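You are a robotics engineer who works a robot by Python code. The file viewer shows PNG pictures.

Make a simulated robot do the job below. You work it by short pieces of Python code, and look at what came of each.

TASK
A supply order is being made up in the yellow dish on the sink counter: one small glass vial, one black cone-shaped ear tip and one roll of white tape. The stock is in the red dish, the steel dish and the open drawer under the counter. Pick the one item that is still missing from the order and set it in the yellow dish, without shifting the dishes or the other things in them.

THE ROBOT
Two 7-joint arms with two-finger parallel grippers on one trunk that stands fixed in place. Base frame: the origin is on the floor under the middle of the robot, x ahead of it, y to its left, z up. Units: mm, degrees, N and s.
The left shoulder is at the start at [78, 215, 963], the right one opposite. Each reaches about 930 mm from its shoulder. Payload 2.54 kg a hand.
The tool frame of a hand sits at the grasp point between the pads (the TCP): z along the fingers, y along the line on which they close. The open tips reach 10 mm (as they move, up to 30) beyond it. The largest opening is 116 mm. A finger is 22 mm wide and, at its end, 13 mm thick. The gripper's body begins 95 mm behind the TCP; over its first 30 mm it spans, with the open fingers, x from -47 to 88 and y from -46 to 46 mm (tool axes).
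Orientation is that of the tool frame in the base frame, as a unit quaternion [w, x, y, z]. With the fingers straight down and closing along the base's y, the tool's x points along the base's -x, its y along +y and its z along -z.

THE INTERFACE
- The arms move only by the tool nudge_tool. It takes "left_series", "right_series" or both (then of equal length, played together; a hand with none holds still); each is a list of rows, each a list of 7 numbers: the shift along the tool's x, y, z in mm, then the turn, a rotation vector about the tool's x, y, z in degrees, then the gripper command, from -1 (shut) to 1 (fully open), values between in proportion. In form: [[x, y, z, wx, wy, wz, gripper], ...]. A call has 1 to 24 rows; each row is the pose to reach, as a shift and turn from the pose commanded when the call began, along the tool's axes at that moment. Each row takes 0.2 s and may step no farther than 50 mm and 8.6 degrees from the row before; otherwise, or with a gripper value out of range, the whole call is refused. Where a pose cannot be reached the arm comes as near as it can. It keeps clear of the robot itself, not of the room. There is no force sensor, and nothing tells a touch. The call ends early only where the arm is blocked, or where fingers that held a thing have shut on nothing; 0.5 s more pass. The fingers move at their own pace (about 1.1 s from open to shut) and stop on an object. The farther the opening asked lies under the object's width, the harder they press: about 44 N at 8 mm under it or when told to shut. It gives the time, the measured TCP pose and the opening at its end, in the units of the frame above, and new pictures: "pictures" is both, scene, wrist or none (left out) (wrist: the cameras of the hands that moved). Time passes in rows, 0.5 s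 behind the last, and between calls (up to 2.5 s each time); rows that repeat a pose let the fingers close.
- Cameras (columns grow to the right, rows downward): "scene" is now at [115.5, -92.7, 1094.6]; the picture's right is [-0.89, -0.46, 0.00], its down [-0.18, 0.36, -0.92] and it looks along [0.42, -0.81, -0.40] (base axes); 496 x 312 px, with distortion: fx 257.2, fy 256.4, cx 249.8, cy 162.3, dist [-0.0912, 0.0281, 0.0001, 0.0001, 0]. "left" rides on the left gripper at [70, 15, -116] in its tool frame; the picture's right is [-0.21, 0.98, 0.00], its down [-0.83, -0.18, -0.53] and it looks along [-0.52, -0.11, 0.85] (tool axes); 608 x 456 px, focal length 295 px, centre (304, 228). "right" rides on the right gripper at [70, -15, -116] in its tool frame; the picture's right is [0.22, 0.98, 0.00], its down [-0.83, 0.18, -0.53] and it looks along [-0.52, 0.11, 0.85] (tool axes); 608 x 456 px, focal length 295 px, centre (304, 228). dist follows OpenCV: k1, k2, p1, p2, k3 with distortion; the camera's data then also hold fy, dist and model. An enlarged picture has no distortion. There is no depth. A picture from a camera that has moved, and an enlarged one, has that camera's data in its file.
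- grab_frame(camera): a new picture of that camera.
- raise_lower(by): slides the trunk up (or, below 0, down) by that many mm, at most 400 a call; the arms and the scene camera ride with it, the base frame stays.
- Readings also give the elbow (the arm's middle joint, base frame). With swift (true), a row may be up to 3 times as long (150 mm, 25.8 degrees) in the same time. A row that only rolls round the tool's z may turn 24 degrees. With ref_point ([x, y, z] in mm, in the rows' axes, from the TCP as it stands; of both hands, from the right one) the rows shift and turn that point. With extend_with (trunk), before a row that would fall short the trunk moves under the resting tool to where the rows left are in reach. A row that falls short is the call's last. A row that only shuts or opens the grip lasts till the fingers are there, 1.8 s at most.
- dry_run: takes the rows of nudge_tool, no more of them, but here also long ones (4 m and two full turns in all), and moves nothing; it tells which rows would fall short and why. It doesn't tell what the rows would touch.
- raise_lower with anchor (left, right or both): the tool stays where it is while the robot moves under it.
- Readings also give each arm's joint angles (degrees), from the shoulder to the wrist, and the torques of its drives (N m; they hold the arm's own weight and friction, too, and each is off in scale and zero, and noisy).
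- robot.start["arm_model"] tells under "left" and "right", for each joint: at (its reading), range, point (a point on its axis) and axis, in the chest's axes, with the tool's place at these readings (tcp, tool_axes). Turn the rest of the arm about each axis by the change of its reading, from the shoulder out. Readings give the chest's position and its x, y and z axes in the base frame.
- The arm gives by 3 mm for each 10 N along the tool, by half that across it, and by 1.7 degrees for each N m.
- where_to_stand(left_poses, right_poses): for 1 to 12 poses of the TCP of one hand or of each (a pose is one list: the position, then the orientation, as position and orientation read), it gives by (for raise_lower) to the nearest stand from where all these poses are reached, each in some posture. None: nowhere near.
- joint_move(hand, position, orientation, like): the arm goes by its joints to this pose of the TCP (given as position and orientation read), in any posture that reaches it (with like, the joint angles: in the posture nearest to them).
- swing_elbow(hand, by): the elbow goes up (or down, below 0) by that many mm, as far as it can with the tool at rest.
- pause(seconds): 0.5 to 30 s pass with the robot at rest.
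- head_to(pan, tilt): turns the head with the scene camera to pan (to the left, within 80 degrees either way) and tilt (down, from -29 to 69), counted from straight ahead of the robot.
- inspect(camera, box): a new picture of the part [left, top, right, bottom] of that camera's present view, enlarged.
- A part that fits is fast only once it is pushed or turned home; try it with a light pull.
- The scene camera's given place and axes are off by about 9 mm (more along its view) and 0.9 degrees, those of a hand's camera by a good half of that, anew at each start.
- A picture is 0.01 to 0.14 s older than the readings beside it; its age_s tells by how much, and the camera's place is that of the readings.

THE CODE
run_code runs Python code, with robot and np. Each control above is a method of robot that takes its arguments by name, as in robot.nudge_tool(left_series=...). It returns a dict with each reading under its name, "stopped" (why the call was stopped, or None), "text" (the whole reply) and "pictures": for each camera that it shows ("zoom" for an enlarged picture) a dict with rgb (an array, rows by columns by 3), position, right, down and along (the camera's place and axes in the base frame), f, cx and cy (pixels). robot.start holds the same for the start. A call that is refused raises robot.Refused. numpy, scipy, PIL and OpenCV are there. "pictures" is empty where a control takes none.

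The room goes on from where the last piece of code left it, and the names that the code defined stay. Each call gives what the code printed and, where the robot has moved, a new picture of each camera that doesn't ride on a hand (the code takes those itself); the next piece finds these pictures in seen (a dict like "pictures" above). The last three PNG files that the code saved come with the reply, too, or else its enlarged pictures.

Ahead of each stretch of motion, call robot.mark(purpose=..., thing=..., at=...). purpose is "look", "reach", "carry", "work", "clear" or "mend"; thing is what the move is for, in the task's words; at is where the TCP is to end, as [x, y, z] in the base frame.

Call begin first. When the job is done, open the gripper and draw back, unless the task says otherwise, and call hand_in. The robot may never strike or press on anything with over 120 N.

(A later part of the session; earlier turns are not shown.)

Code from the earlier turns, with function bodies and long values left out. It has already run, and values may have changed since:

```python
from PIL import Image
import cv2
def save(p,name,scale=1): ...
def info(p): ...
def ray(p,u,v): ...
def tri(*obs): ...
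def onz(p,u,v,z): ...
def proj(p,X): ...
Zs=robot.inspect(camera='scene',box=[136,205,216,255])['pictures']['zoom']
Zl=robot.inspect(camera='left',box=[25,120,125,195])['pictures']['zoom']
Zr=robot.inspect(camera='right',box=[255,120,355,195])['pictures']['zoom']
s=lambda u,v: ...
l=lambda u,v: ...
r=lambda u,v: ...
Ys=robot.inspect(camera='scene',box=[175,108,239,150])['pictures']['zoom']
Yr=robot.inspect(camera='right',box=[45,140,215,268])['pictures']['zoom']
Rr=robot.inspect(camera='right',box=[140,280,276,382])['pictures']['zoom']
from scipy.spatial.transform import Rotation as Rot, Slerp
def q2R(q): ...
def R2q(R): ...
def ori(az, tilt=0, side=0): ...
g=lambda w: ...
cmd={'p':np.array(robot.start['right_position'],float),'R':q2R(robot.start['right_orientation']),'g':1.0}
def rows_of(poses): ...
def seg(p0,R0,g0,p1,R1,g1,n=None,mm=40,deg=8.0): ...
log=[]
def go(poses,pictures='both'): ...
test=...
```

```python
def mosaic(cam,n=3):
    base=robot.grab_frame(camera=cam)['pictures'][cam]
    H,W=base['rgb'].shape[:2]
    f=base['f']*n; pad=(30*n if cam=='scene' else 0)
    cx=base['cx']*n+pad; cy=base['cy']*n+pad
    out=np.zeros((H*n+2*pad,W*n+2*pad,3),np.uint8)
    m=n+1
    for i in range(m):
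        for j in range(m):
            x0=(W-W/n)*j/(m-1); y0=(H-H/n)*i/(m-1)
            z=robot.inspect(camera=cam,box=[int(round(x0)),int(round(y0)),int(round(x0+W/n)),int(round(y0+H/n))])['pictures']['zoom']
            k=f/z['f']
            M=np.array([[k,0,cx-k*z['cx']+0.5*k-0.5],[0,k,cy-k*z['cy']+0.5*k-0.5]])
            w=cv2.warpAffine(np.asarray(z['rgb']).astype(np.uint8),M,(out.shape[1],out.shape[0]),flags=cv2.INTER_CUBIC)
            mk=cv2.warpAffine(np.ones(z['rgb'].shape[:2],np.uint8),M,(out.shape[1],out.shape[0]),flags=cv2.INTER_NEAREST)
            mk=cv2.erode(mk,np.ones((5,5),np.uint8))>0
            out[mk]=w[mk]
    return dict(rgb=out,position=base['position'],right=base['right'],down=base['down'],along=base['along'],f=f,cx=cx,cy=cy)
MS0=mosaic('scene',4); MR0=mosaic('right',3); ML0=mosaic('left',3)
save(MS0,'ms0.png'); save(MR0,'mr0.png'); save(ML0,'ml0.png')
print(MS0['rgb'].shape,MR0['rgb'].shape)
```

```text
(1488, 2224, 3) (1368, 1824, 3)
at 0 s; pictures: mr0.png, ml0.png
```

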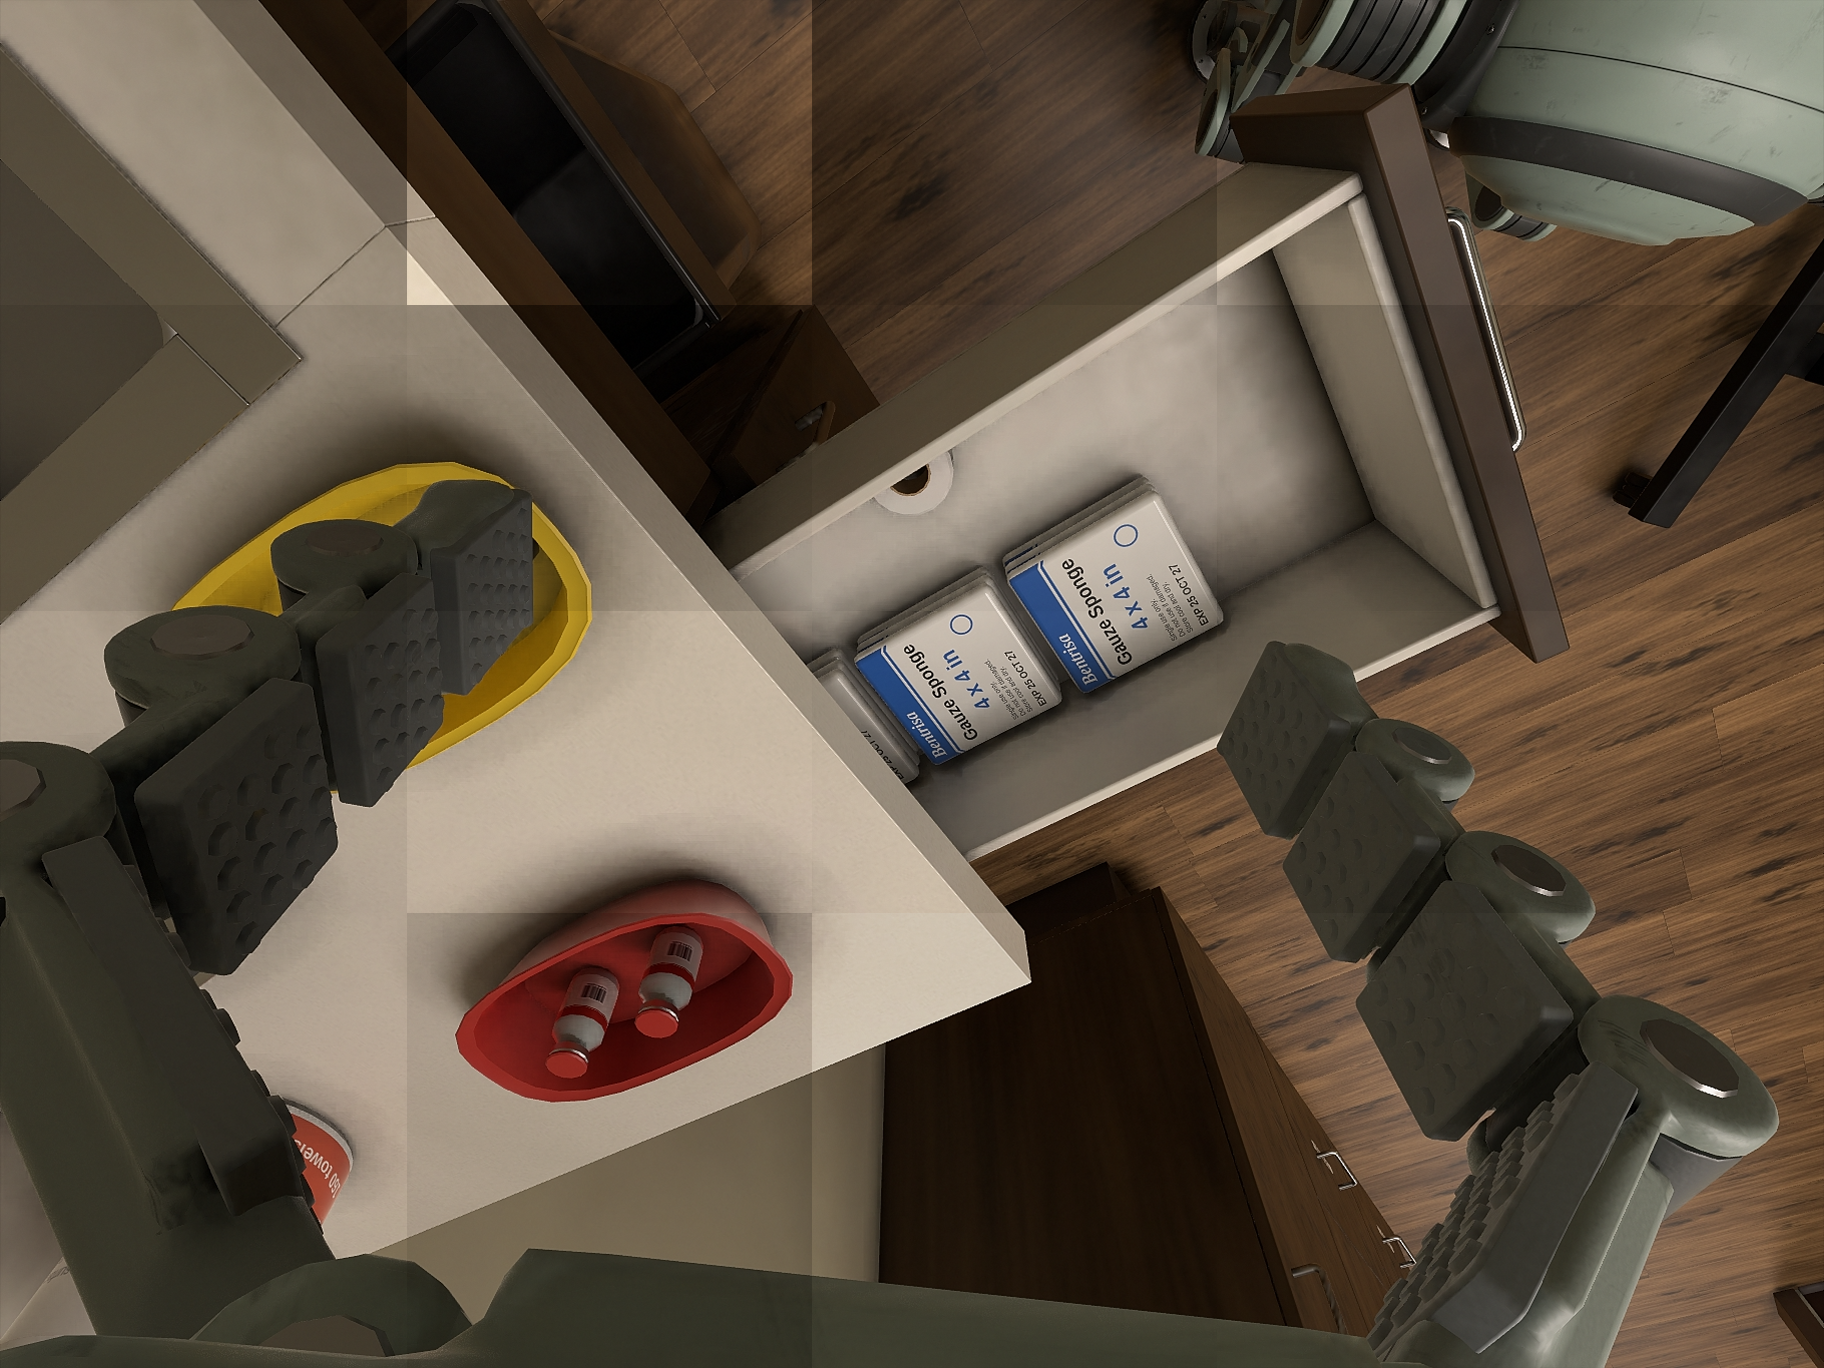

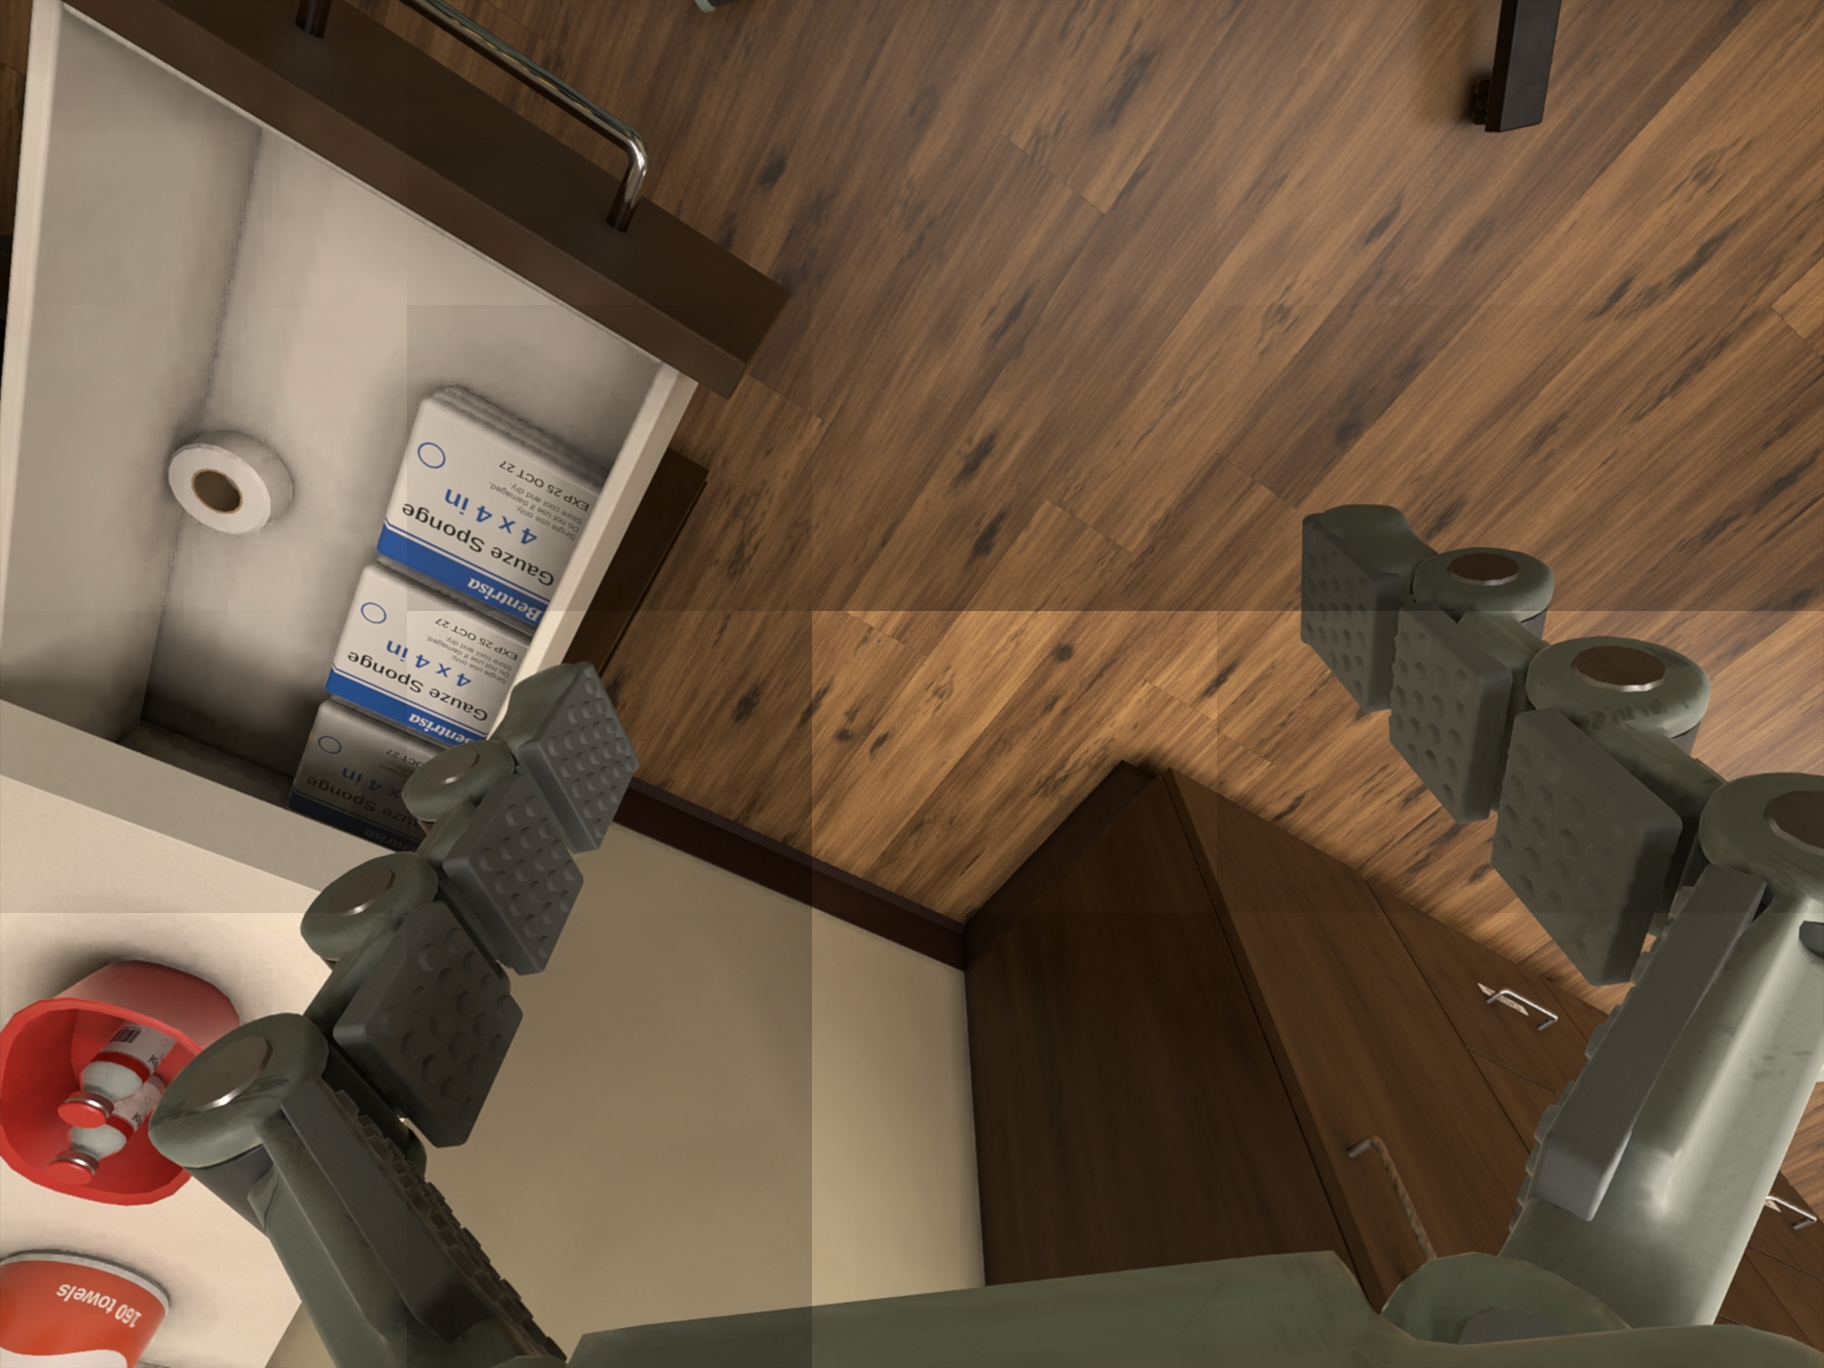

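View /workdir/runs/start0/ms0.png

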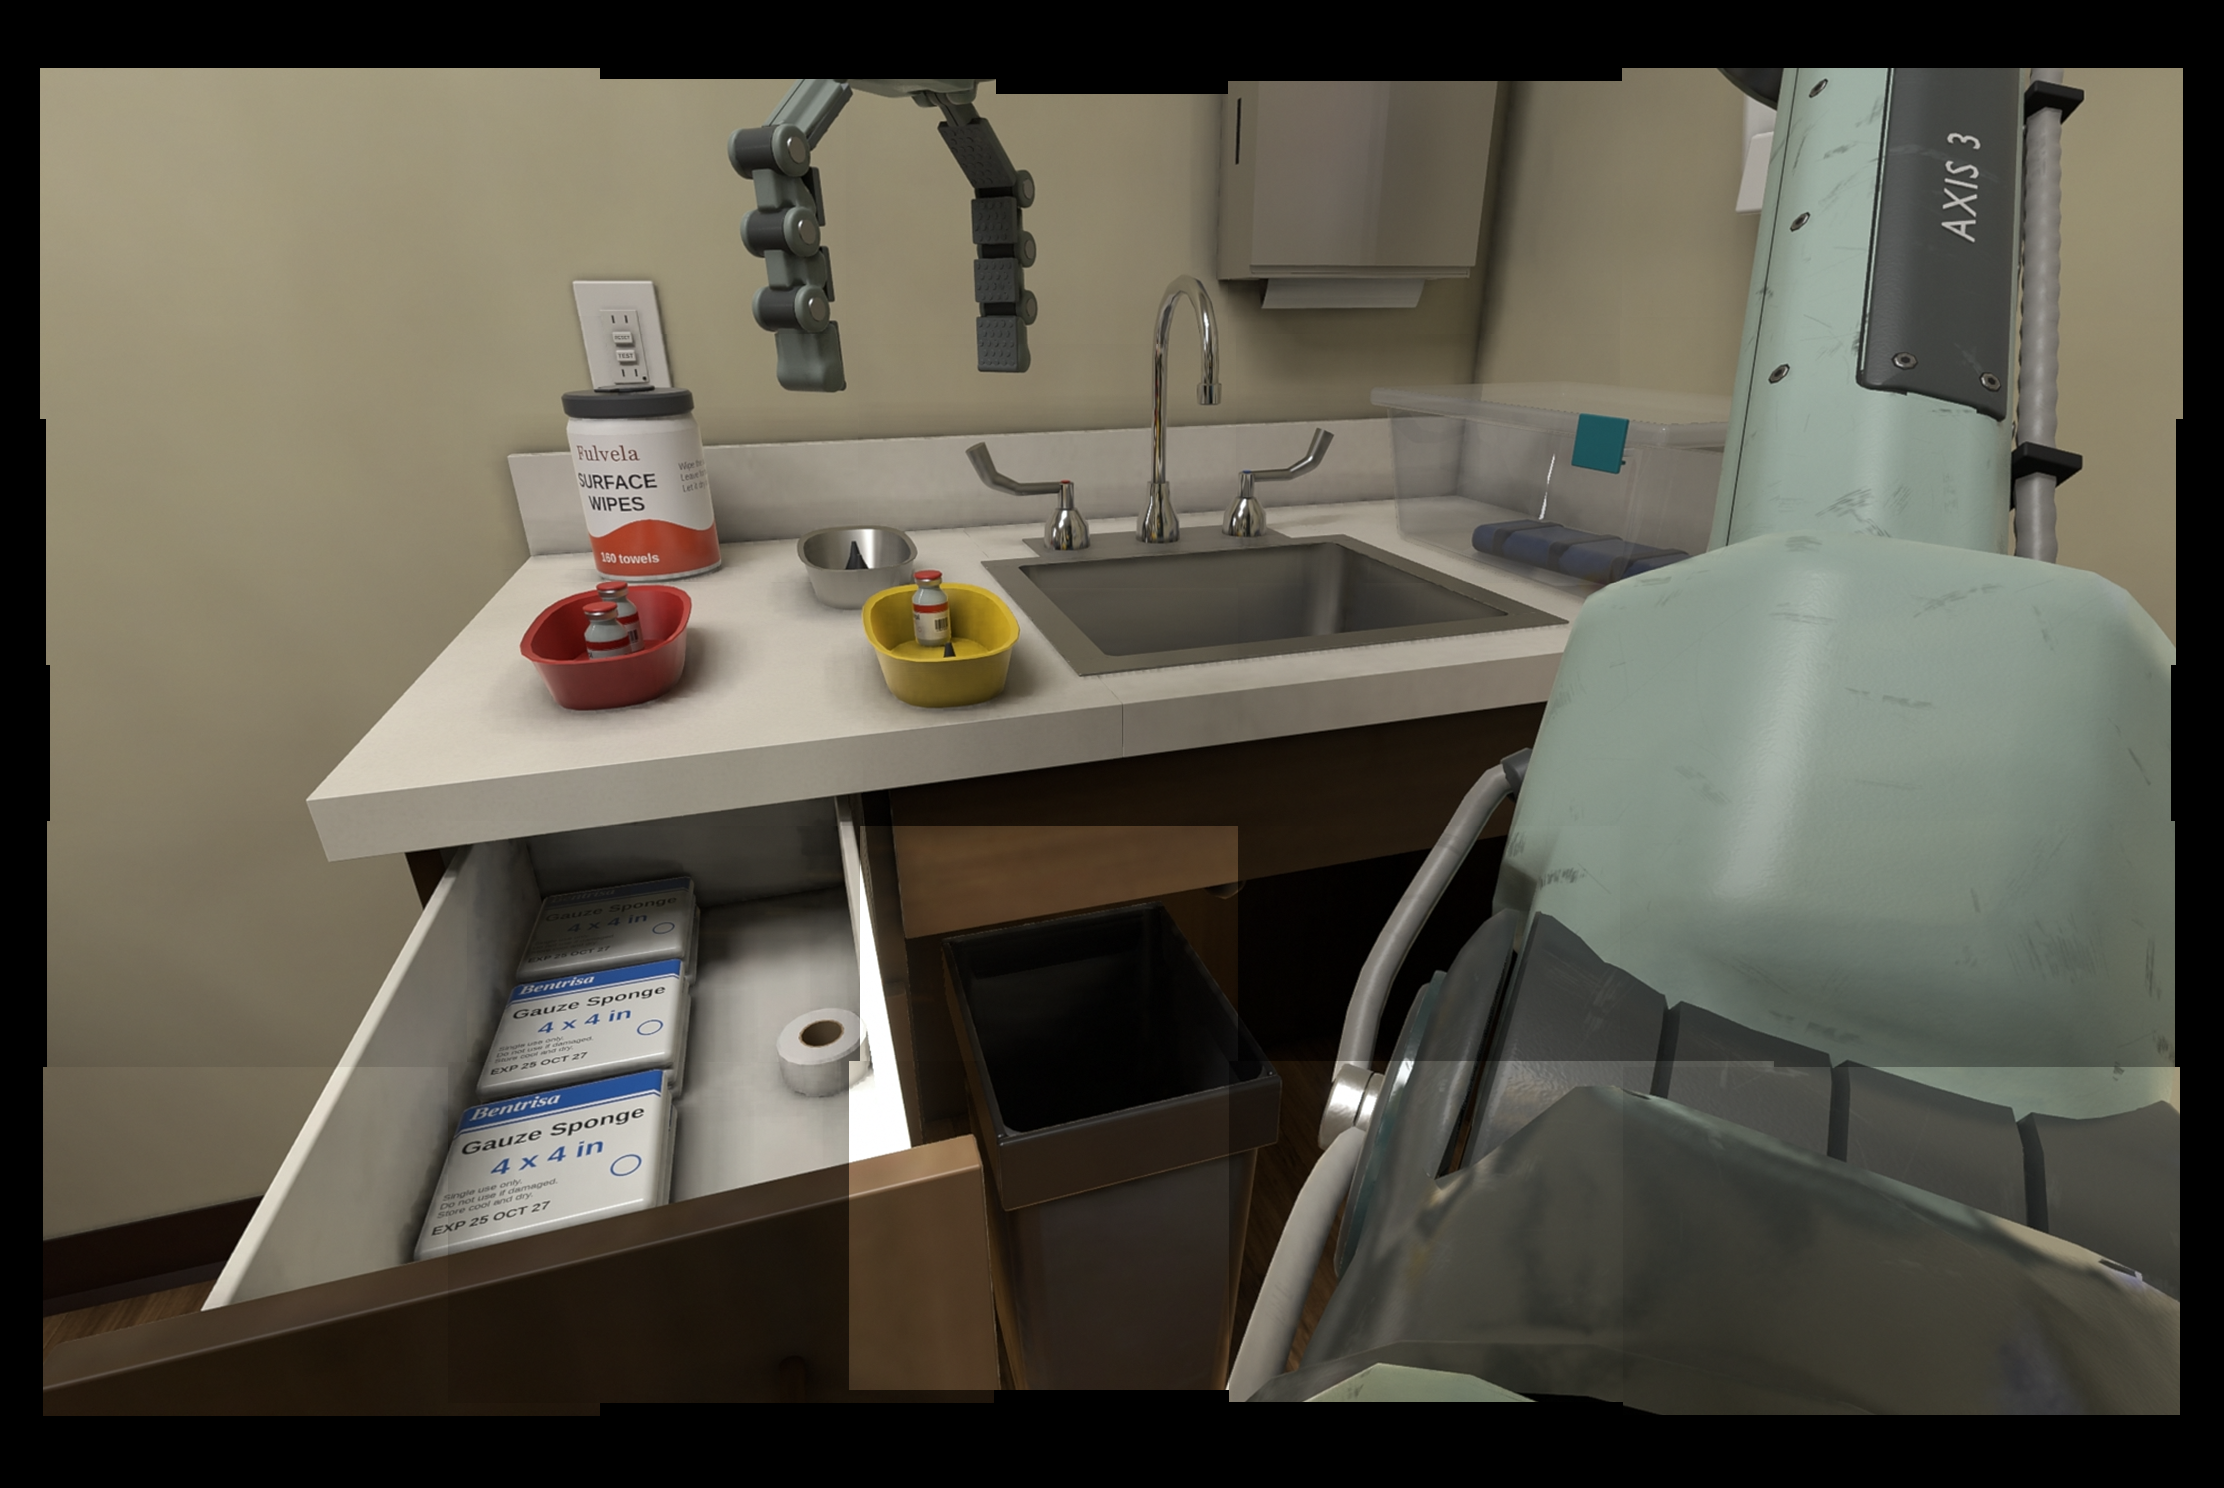

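```python
robot.mark(purpose='reach',thing='roll of white tape',at=[494,-424,708])
res=go(seg(cmd['p'],cmd['R'],cmd['g'],[462,-425,990],ori(120,0),g(72)),pictures='none')
MR1=mosaic('right',3); MS1=mosaic('scene',4); T1=res
save(MR1,'mr1.png'); 
def crop(p,box,name,k=1):
    im=Image.fromarray(p['rgb']).crop(box)
    if k!=1: im=im.resize((int(im.width*k),int(im.height*k)),Image.LANCZOS)
    im.save(name)
crop(MS1,(0,0,1400,1400),'ms1.png')
```

```text
clock: 2.1
left_position: [479.8, -34.5, 1050.5]
left_orientation: [0.0, 0.0, 1.0, 0.0]
left_width: 116.1
left_joint angles: [126.8, 10.9, -87.2, 74.8, 123.6, -107.5, 70.2]
left_joint torques: [15.72, 1.06, 6.01, -5.23, -0.21, 0.1, -0.24]
left_elbow: [357.7, 261.7, 1171.7]
right_position: [461.0, -423.6, 989.9]
right_orientation: [-0.001, 0.5, 0.866, 0.001]
right_width: 71.7
right_joint angles: [-6.7, 132.6, 13.2, 91.7, 132.5, -92.0, 70.0]
right_joint torques: [10.64, 10.09, 6.42, -5.4, 0.01, -0.06, -0.08]
right_elbow: [125.9, -470.4, 1201.6]
right joints allow a turn about the tool's z of: [110.0, -250.0]
trunk travel left (down, up): [-200.0, 89.0]
chest position: [48.3, -0.3, 963.8]
chest axes: [[1.0, 0.0, 0.0001], [0.0, 1.0, 0.0001], [-0.0001, -0.0001, 1.0]]
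head pan, tilt: [-62.9, 23.8]
stopped None cmd [ 462. -425.  990.] [0.   0.5  0.87 0.  ]
at 2 s; pictures: scene, mr1.png, ms1.png
```

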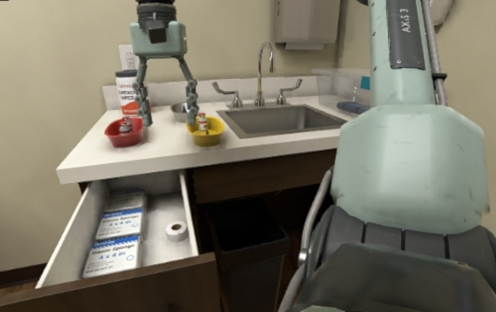

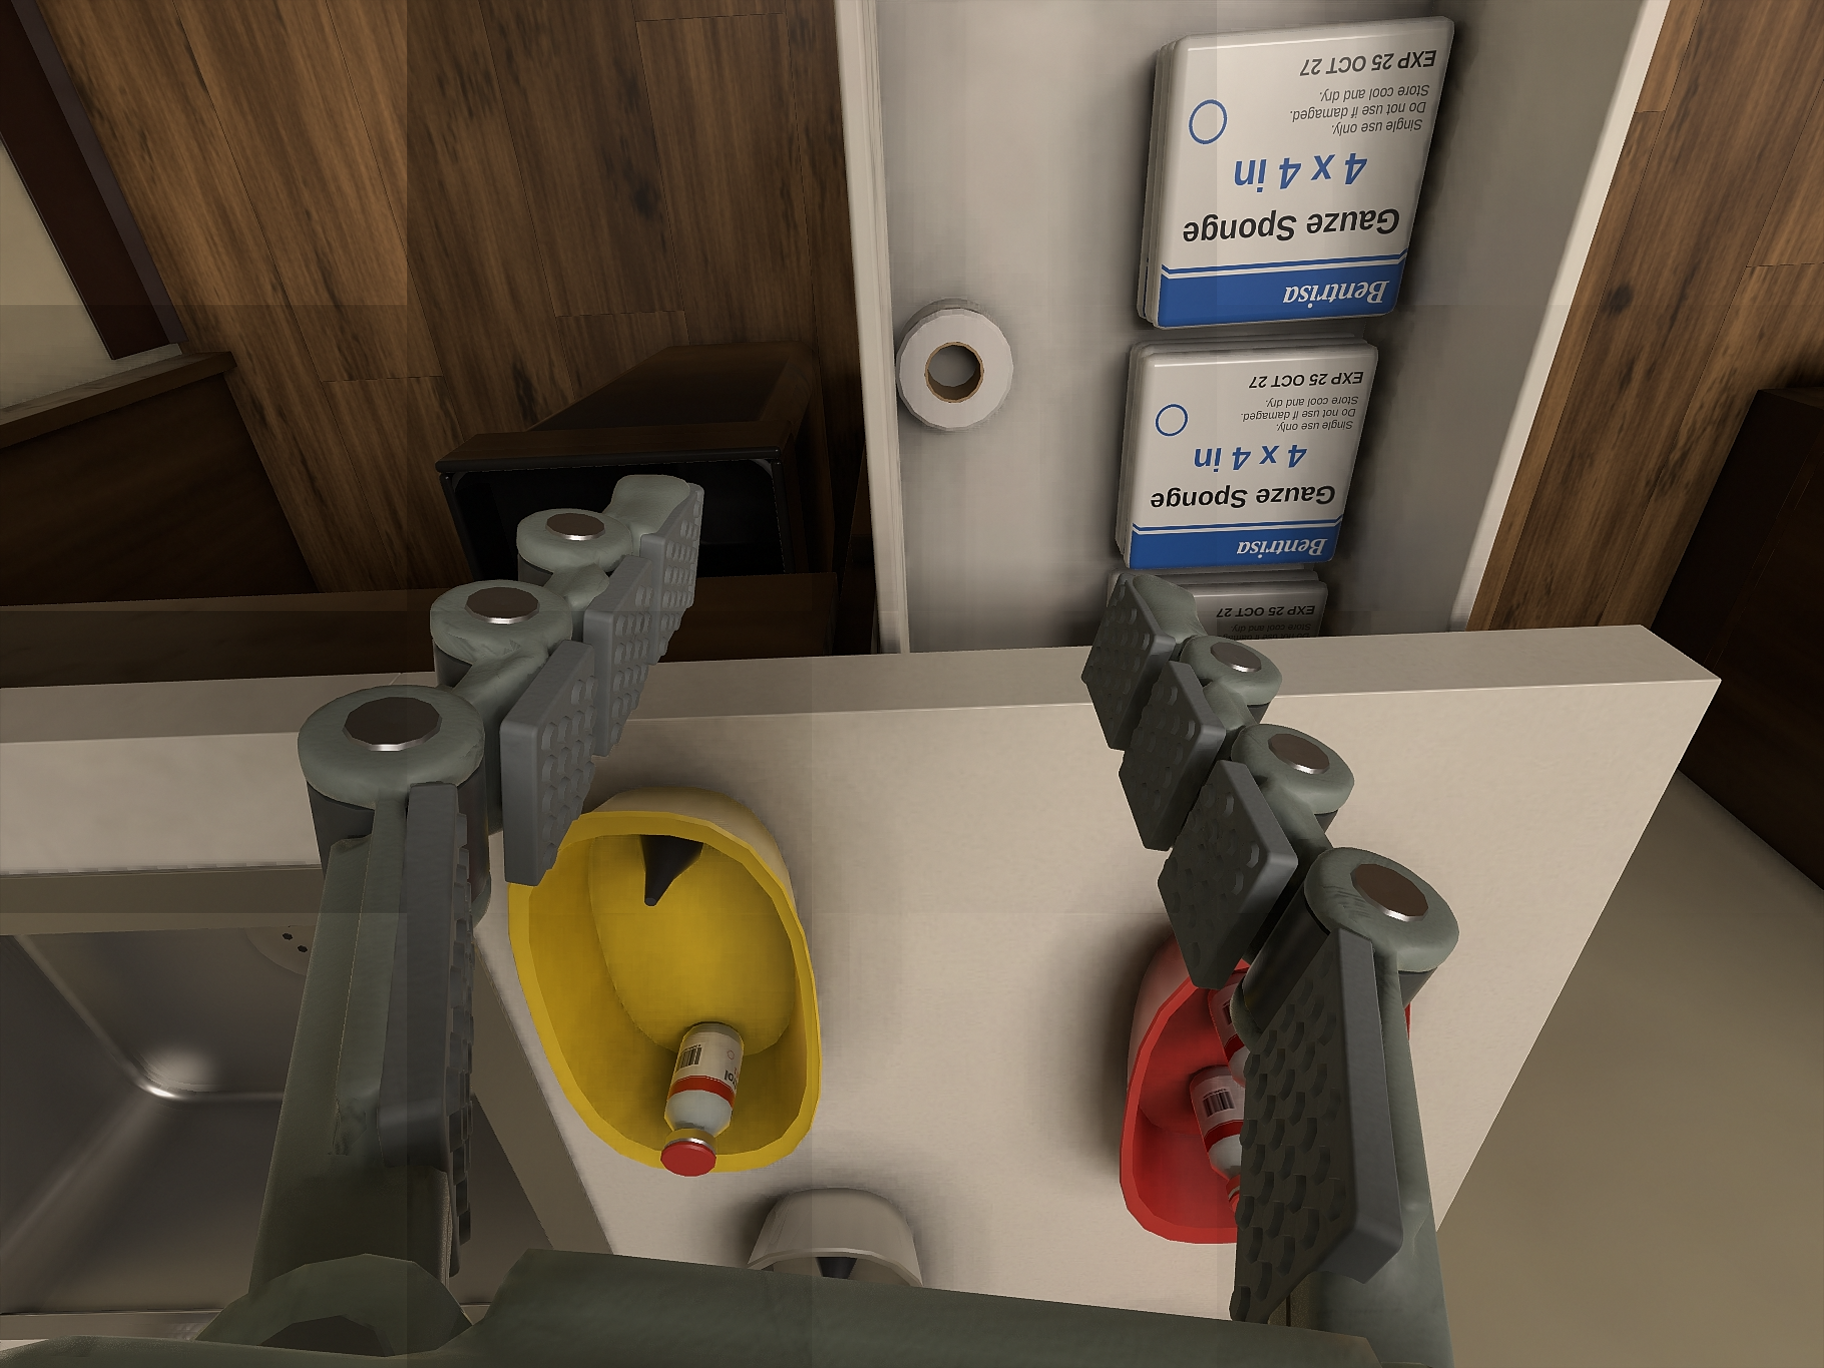

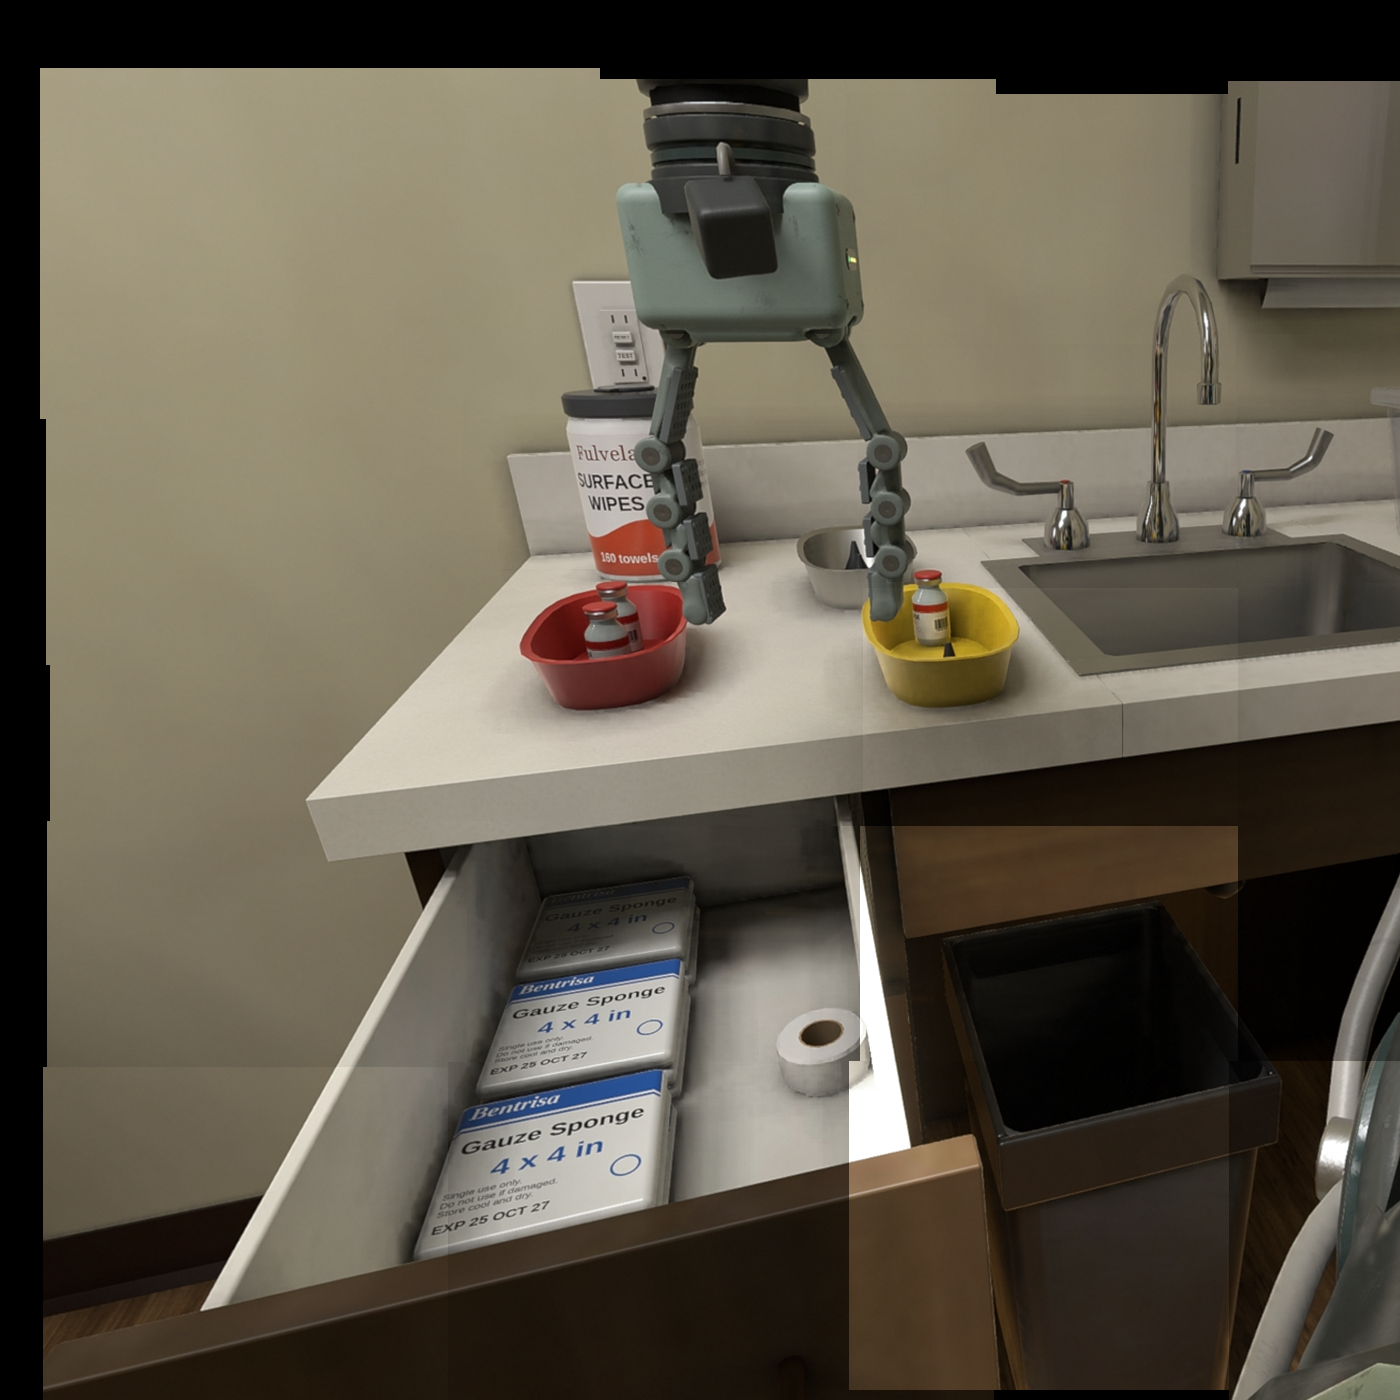

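```python
from scipy.optimize import least_squares
st=robot.start
def TP(res,h='right'): return np.array(res[h+'_position'],float),q2R(res[h+'_orientation'])
V={'S':(MS0,'s',None),'R0':(MR0,'r',TP(st)),'R1':(MR1,'r',TP(T1)),'L':(ML0,'l',TP(st,'left'))}
o,d=ray(Zr,587/2,467/2); tr0=proj(MR0,o+500*d)
obs={
'tape':{'S':(822,1033),'L':(217,491),'R1':(954,371),'R0':tuple(tr0)},
'c1':{'S':(626,1165),'L':(431,455),'R0':(1125,536),'R1':(1208,121)},
'c2':{'S':(650,1027),'L':(373,613),'R0':(960,625),'R1':(1171,420)},
'c3':{'S':(663,928),'L':(329,745)},
'cct':{'S':(306,800),'R0':(1031,982),'R1':(1721,680)},
'ccb':{'S':(329,861),'R0':(1024,931),'R1':(1640,625)},
'seamt':{'S':(1122,704),'R0':(386,226)},
'seamb':{'S':(1123,755),'R0':(437,217),'R1':(402,673)},
'sink':{'S':(1081,674),'R0':(302,358)},
'rv1':{'S':(599,607),'R0':(657,1022),'L':(84,1112)},
'rv2':{'S':(611,585),'R0':(567,1063),'L':(71,1171)},
'yv':{'S':(928,574),'R1':(688,1158)},
'et':{'S':(949,643),'R1':(651,902)},
'df1':{'S':(972,1135),'R0':(1366,114)},
'df2':{'S':(981,1163),'R0':(1409,86)},
'df3':{'L':(730,400),'R0':(1537,662)},
'base':{'L':(1122,760),'R0':(1106,862)},
'cab':{'L':(1170,769),'R0':(1159,887)},
}
# finger caps in the tool frame: name -> list of (view, pose of the hand, sign of y, pixel)
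P0,P1,PL=TP(st),TP(T1),TP(st,'left')
fobs={
'a0':[('R0',P0,-1,(343,541)),('R0',P0,1,(1420,744)),('S',P0,1,(814,309)),('S',P0,-1,(1031,307)),('L',PL,-1,(455,767)),('L',PL,1,(1483,568))],
'b0':[('R0',P0,-1,(200,632)),('R0',P0,1,(1529,868)),('S',P0,1,(806,233)),('S',P0,-1,(1030,248)),('L',PL,-1,(362,889)),('L',PL,1,(1617,668))],
'c0':[('R0',P0,1,(1691,1057)),('S',P0,1,(796,151)),('S',P0,-1,(1029,188)),('L',PL,-1,(231,1072))],
'a1':[('R1',P1,-1,(575,526)),('R1',P1,1,(1236,656)),('S',P1,1,(672,567)),('S',P1,-1,(891,563))],
'b1':[('R1',P1,-1,(502,603)),('R1',P1,1,(1299,750)),('S',P1,1,(661,512)),('S',P1,-1,(888,509))],
'c1':[('R1',P1,-1,(392,721)),('R1',P1,1,(1390,891)),('S',P1,1,(650,455)),('S',P1,-1,(884,451))],
}
known=[('R0',P0,(10.5,-58,9.5),(531,492)),('R0',P0,(-10.5,-58,9.5),(532,625)),('R0',P0,(10.5,58,9.5),(1272,643)),('R0',P0,(-10.5,58,9.5),(1216,745)),
       ('L',PL,(10.5,58,9.5),(1303,517)),('L',PL,(-10.5,58,9.5),(1301,640)),('L',PL,(10.5,-58,9.5),(590,663)),('L',PL,(-10.5,-58,9.5),(638,766)),
       ('S',P0,(-10.5,-58,9.5),(978,371)),('S',P0,(10.5,-58,9.5),(1018,372))]
def corr(p,c):
    A=np.c_[p['right'],p['down'],p['along']]
    A2=A@Rot.from_rotvec(np.radians(c[3:6])).as_matrix()
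    q=dict(p); q['position']=np.array(p['position'])+A@c[:3]; q['right'],q['down'],q['along']=A2.T
    return q
def fit(verbose=True):
    global C,PT,FT
    names=list(obs); fn=list(fobs)
    x0=[np.zeros(18)]+[tri(*[(V[k][0],*uv) for k,uv in obs[n].items()])[0] for n in names]+[np.array([14,55,-20.]) for n in fn]
    def unpack(x):
        C={'s':x[0:6],'r':x[6:12],'l':x[12:18]}
        P={n:x[18+3*i:21+3*i] for i,n in enumerate(names)}
        k=18+3*len(names); F={n:x[k+3*i:k+3+3*i] for i,n in enumerate(fn)}
        return C,P,F
    def resid(x,pr=False):
        C,P,F=unpack(x); cams={k:corr(v[0],C[v[1]]) for k,v in V.items()}; r=[]
        for n in names:
            e=[proj(cams[k],P[n])-uv for k,uv in obs[n].items()]
            if pr: print(n,P[n].round(1),[round(float(np.linalg.norm(a)),1) for a in e])
            r+= [a/2 for a in e]
        for n in fn:
            e=[proj(cams[k],T[0]+T[1].apply(F[n]*[1,sg,1]))-uv for k,T,sg,uv in fobs[n]]
            if pr: print('F',n,F[n].round(1),[round(float(np.linalg.norm(a)),1) for a in e])
            r+=[a/3 for a in e]
        e=[proj(cams[k],T[0]+T[1].apply(X))-uv for k,T,X,uv in known]
        if pr: print('known',[round(float(np.linalg.norm(a)),1) for a in e])
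        r+=[a/6 for a in e]
        r.append(C['s']/[6,6,9,.7,.7,.7]); r.append(C['r']/[3.5,3.5,5,.4,.4,.4]); r.append(C['l']/[3.5,3.5,5,.4,.4,.4])
        r.append(np.array([P['cct'][2]-P['seamt'][2],P['ccb'][2]-P['seamb'][2],*(P['cct']-P['ccb'])[:2],P['rv1'][2]-P['yv'][2],P['rv2'][2]-P['yv'][2],P['df1'][2]-P['df3'][2],P['c1'][2]-P['c3'][2]])/0.7)
        return np.concatenate(r)
    sol=least_squares(resid,np.concatenate(x0),loss='soft_l1')
    C,PT,FT=unpack(sol.x)
    if verbose: resid(sol.x,True); print(C)
fit()
```

```text
tape [ 489.9 -426.   705.2] [0.7, 0.1, 0.5, 1.3]
c1 [ 495.5 -296.9  715.7] [0.6, 0.8, 1.4, 0.5]
c2 [ 572.4 -376.   715.2] [0.4, 0.3, 1.2, 0.7]
c3 [ 650.7 -452.7  715.7] [0.9, 0.6]
cct [ 710.4 -308.4  861.3] [0.3, 0.5, 0.4]
ccb [ 710.3 -308.4  824.2] [0.7, 0.3, 0.6]
seamt [ 391.6 -625.8  861.2] [1.1, 0.3]
seamb [ 391.9 -625.9  824.2] [0.8, 1.2, 1.2]
sink [ 441.4 -658.6  863.1] [1.0, 0.4]
rv1 [ 715.1 -503.3  915.4] [0.6, 0.2, 0.3]
rv2 [ 758.  -546.2  915.3] [0.6, 0.8, 0.7]
yv [ 575.7 -672.4  915.4] [0.3, 0.1]
et [ 497.4 -587.4  897.5] [0.4, 0.2]
df1 [ 289.1 -302.6  819.7] [1.0, 0.9]
df2 [ 278.3 -292.3  820.9] [1.1, 1.0]
df3 [ 480.2 -111.3  819.4] [0.9, 1.4]
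base [1371.3  131.   -16.1] [0.3, 0.3]
cab [1318.7  188.1   88.6] [0.4, 0.4]
F a0 [ 11.4  71.  -15.7] [1.9, 0.9, 2.0, 0.5, 0.6, 1.7]
F b0 [ 11.8  71.4 -40.1] [1.7, 1.4, 1.6, 0.4, 1.0, 1.7]
F c0 [ 11.6  72.3 -64.2] [1.5, 2.7, 1.6, 1.3]
F a1 [10.  48.7  1. ] [1.2, 1.5, 2.5, 1.3]
F b1 [ 10.2  49.3 -23. ] [1.6, 2.5, 2.2, 0.8]
F c1 [ 10.1  49.8 -47.3] [1.1, 1.9, 1.6, 2.3]
known [3.2, 5.9, 4.7, 1.0, 4.3, 2.2, 3.2, 4.7, 4.9, 5.2]
{'s': array([ -3.17,   6.07, -19.8 ,  -0.68,  -0.18,   0.24]), 'r': array([ 1.41,  3.3 ,  4.08,  0.27, -0.06,  0.1 ]), 'l': array([-6.24, -2.05, -2.34, -0.2 ,  0.16,  0.35])}
at 2 s; pictures: none, as the robot has not moved
```

```python
cams={k:corr(v[0],C[v[1]]) for k,v in V.items()}
e=PT['cct']-PT['seamt']; e[2]=0; vv=e/np.linalg.norm(e); uu=np.array([vv[1],-vv[0],0]); print(uu,vv)
tp=PT['tape'].copy()
uv=lambda X:np.array([(np.array(X)-tp)@uu,(np.array(X)-tp)@vv,X[2]]).round(1)
print('counter edge',uv(PT['cct']),uv(PT['seamt']),'front',uv(PT['df1']),'c2',uv(PT['c2']))
print('vial',uv(PT['yv']),'ear',uv(PT['et']))
def line2(c1,a1,b1,c2,a2,b2):
    # line seen in two cameras: points on the rays of the first that lie in the plane of the second
    o2,d1=ray(c2,*a2); _,d2=ray(c2,*b2); n=np.cross(d1,d2)
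    out=[]
    for a in (a1,b1):
        o,d=ray(c1,*a); out.append(uv(o+d*((o2-o)@n)/(d@n)))
    return out
Zlc=corr(Zl,C['l']);Zsc=corr(Zs,C['s']);Zrc=corr(Zr,C['r'])
print('wall top inner',line2(cams['R1'],(876,30),(909,650),Zrc,(0,830/2),(608,66/2)))
print('wall top inner',line2(Zsc,(604/2,0),(694/2,620/2),Zrc,(0,830/2),(608,66/2)))
print('wall top inner',line2(cams['L'],(60,30),(10,550),Zrc,(0,830/2),(608,66/2)))
for z in (676,678,680,682):
    print(z,'wall/floor',[uv(onz(Zlc,u/2,v/2,z)) for u,v in [(560,0),(378,910)]],'roll base r',[round(float(np.hypot(*uv(onz(Zlc,u/2,v/2,z))[:2])),1) for u,v in [(620,282),(750,320),(860,440),(884,550)]],[round(float(np.hypot(*uv(onz(Zsc,u/2,v/2,z))[:2])),1) for u,v in [(500,461),(580,440)]])
print('top r',[round(float(np.hypot(*uv(onz(Zlc,u/2,v/2,703.5))[:2])),1) for u,v in [(378,445),(792,610),(510,338),(660,703),(720,437)]],[round(float(np.hypot(*uv(onz(cams['R1'],u,v,703.5))[:2])),1) for u,v in [(897,370),(1013,370),(955,307),(955,429)]])
def top(cam,c,z,half=110,k=4):
    n=int(2*half*k); a=(np.arange(n)+.5)/k-half
    X=np.array([c[0],c[1],z])+a[None,:,None]*np.array([1,0,0])+(-a)[:,None,None]*np.array([0,1,0])
    d=X-cam['position']; zz=d@cam['along']
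    mx=(cam['cx']+cam['f']*(d@cam['right'])/zz-.5).astype(np.float32); my=(cam['cy']+cam['f']*(d@cam['down'])/zz-.5).astype(np.float32)
    im=cv2.remap(np.asarray(cam['rgb']).astype(np.uint8),mx,my,cv2.INTER_CUBIC)
    return im
DC=np.array([535,-628])
YR1=corr(robot.inspect(camera='right',box=[128,256,316,397])['pictures']['zoom'],C['r']); save(YR1,'yr1.png',2)
a=top(YR1,DC,864); b=top(YR1,DC,903); c_=top(corr(Yr,C['r']),DC,903); d_=top(corr(Ys,C['s']),DC,903)
Image.fromarray(np.vstack([np.hstack([a,b]),np.hstack([d_,c_])])).save('top.png')
```

```text
[ 0.71 -0.71  0.  ] [0.71 0.71 0.  ]
counter edge [ 72.2 239.3 861.3] [  72.2 -210.7  861.2] front [-229.1  -55.3  819.7] c2 [ 22.8  93.8 715.2]
vial [ 235.2 -113.1  915.4] ear [ 119.7 -108.6  897.5]
wall top inner [array([-113.9,  -24.2,  790.5]), array([ 90.7, -23.7, 789.6])]
wall top inner [array([-45.1, -24.8, 793. ]), array([-196.9,  -24.5,  791.4])]
wall top inner [array([-213.8,  -27.2,  800.7]), array([  8.2, -26.8, 800.1])]
676 wall/floor [array([-54.7, -29.1, 676. ]), array([101.4, -28.2, 676. ])] roll base r [24.8, 23.3, 21.8, 23.4] [22.0, 22.0]
678 wall/floor [array([-55.8, -28.1, 678. ]), array([ 99.5, -27.2, 678. ])] roll base r [25.2, 24.6, 23.3, 24.2] [24.3, 24.2]
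680 wall/floor [array([-57. , -27.1, 680. ]), array([ 97.8, -26.1, 680. ])] roll base r [25.9, 26.0, 24.9, 25.0] [26.5, 26.3]
682 wall/floor [array([-58.2, -26. , 682. ]), array([ 95.9, -25.1, 682. ])] roll base r [26.4, 27.4, 26.3, 26.0] [28.8, 28.6]
top r [25.1, 26.0, 25.5, 25.4, 26.1] [25.1, 25.6, 25.6, 25.8]
at 2 s; pictures: yr1.png, top.png
```

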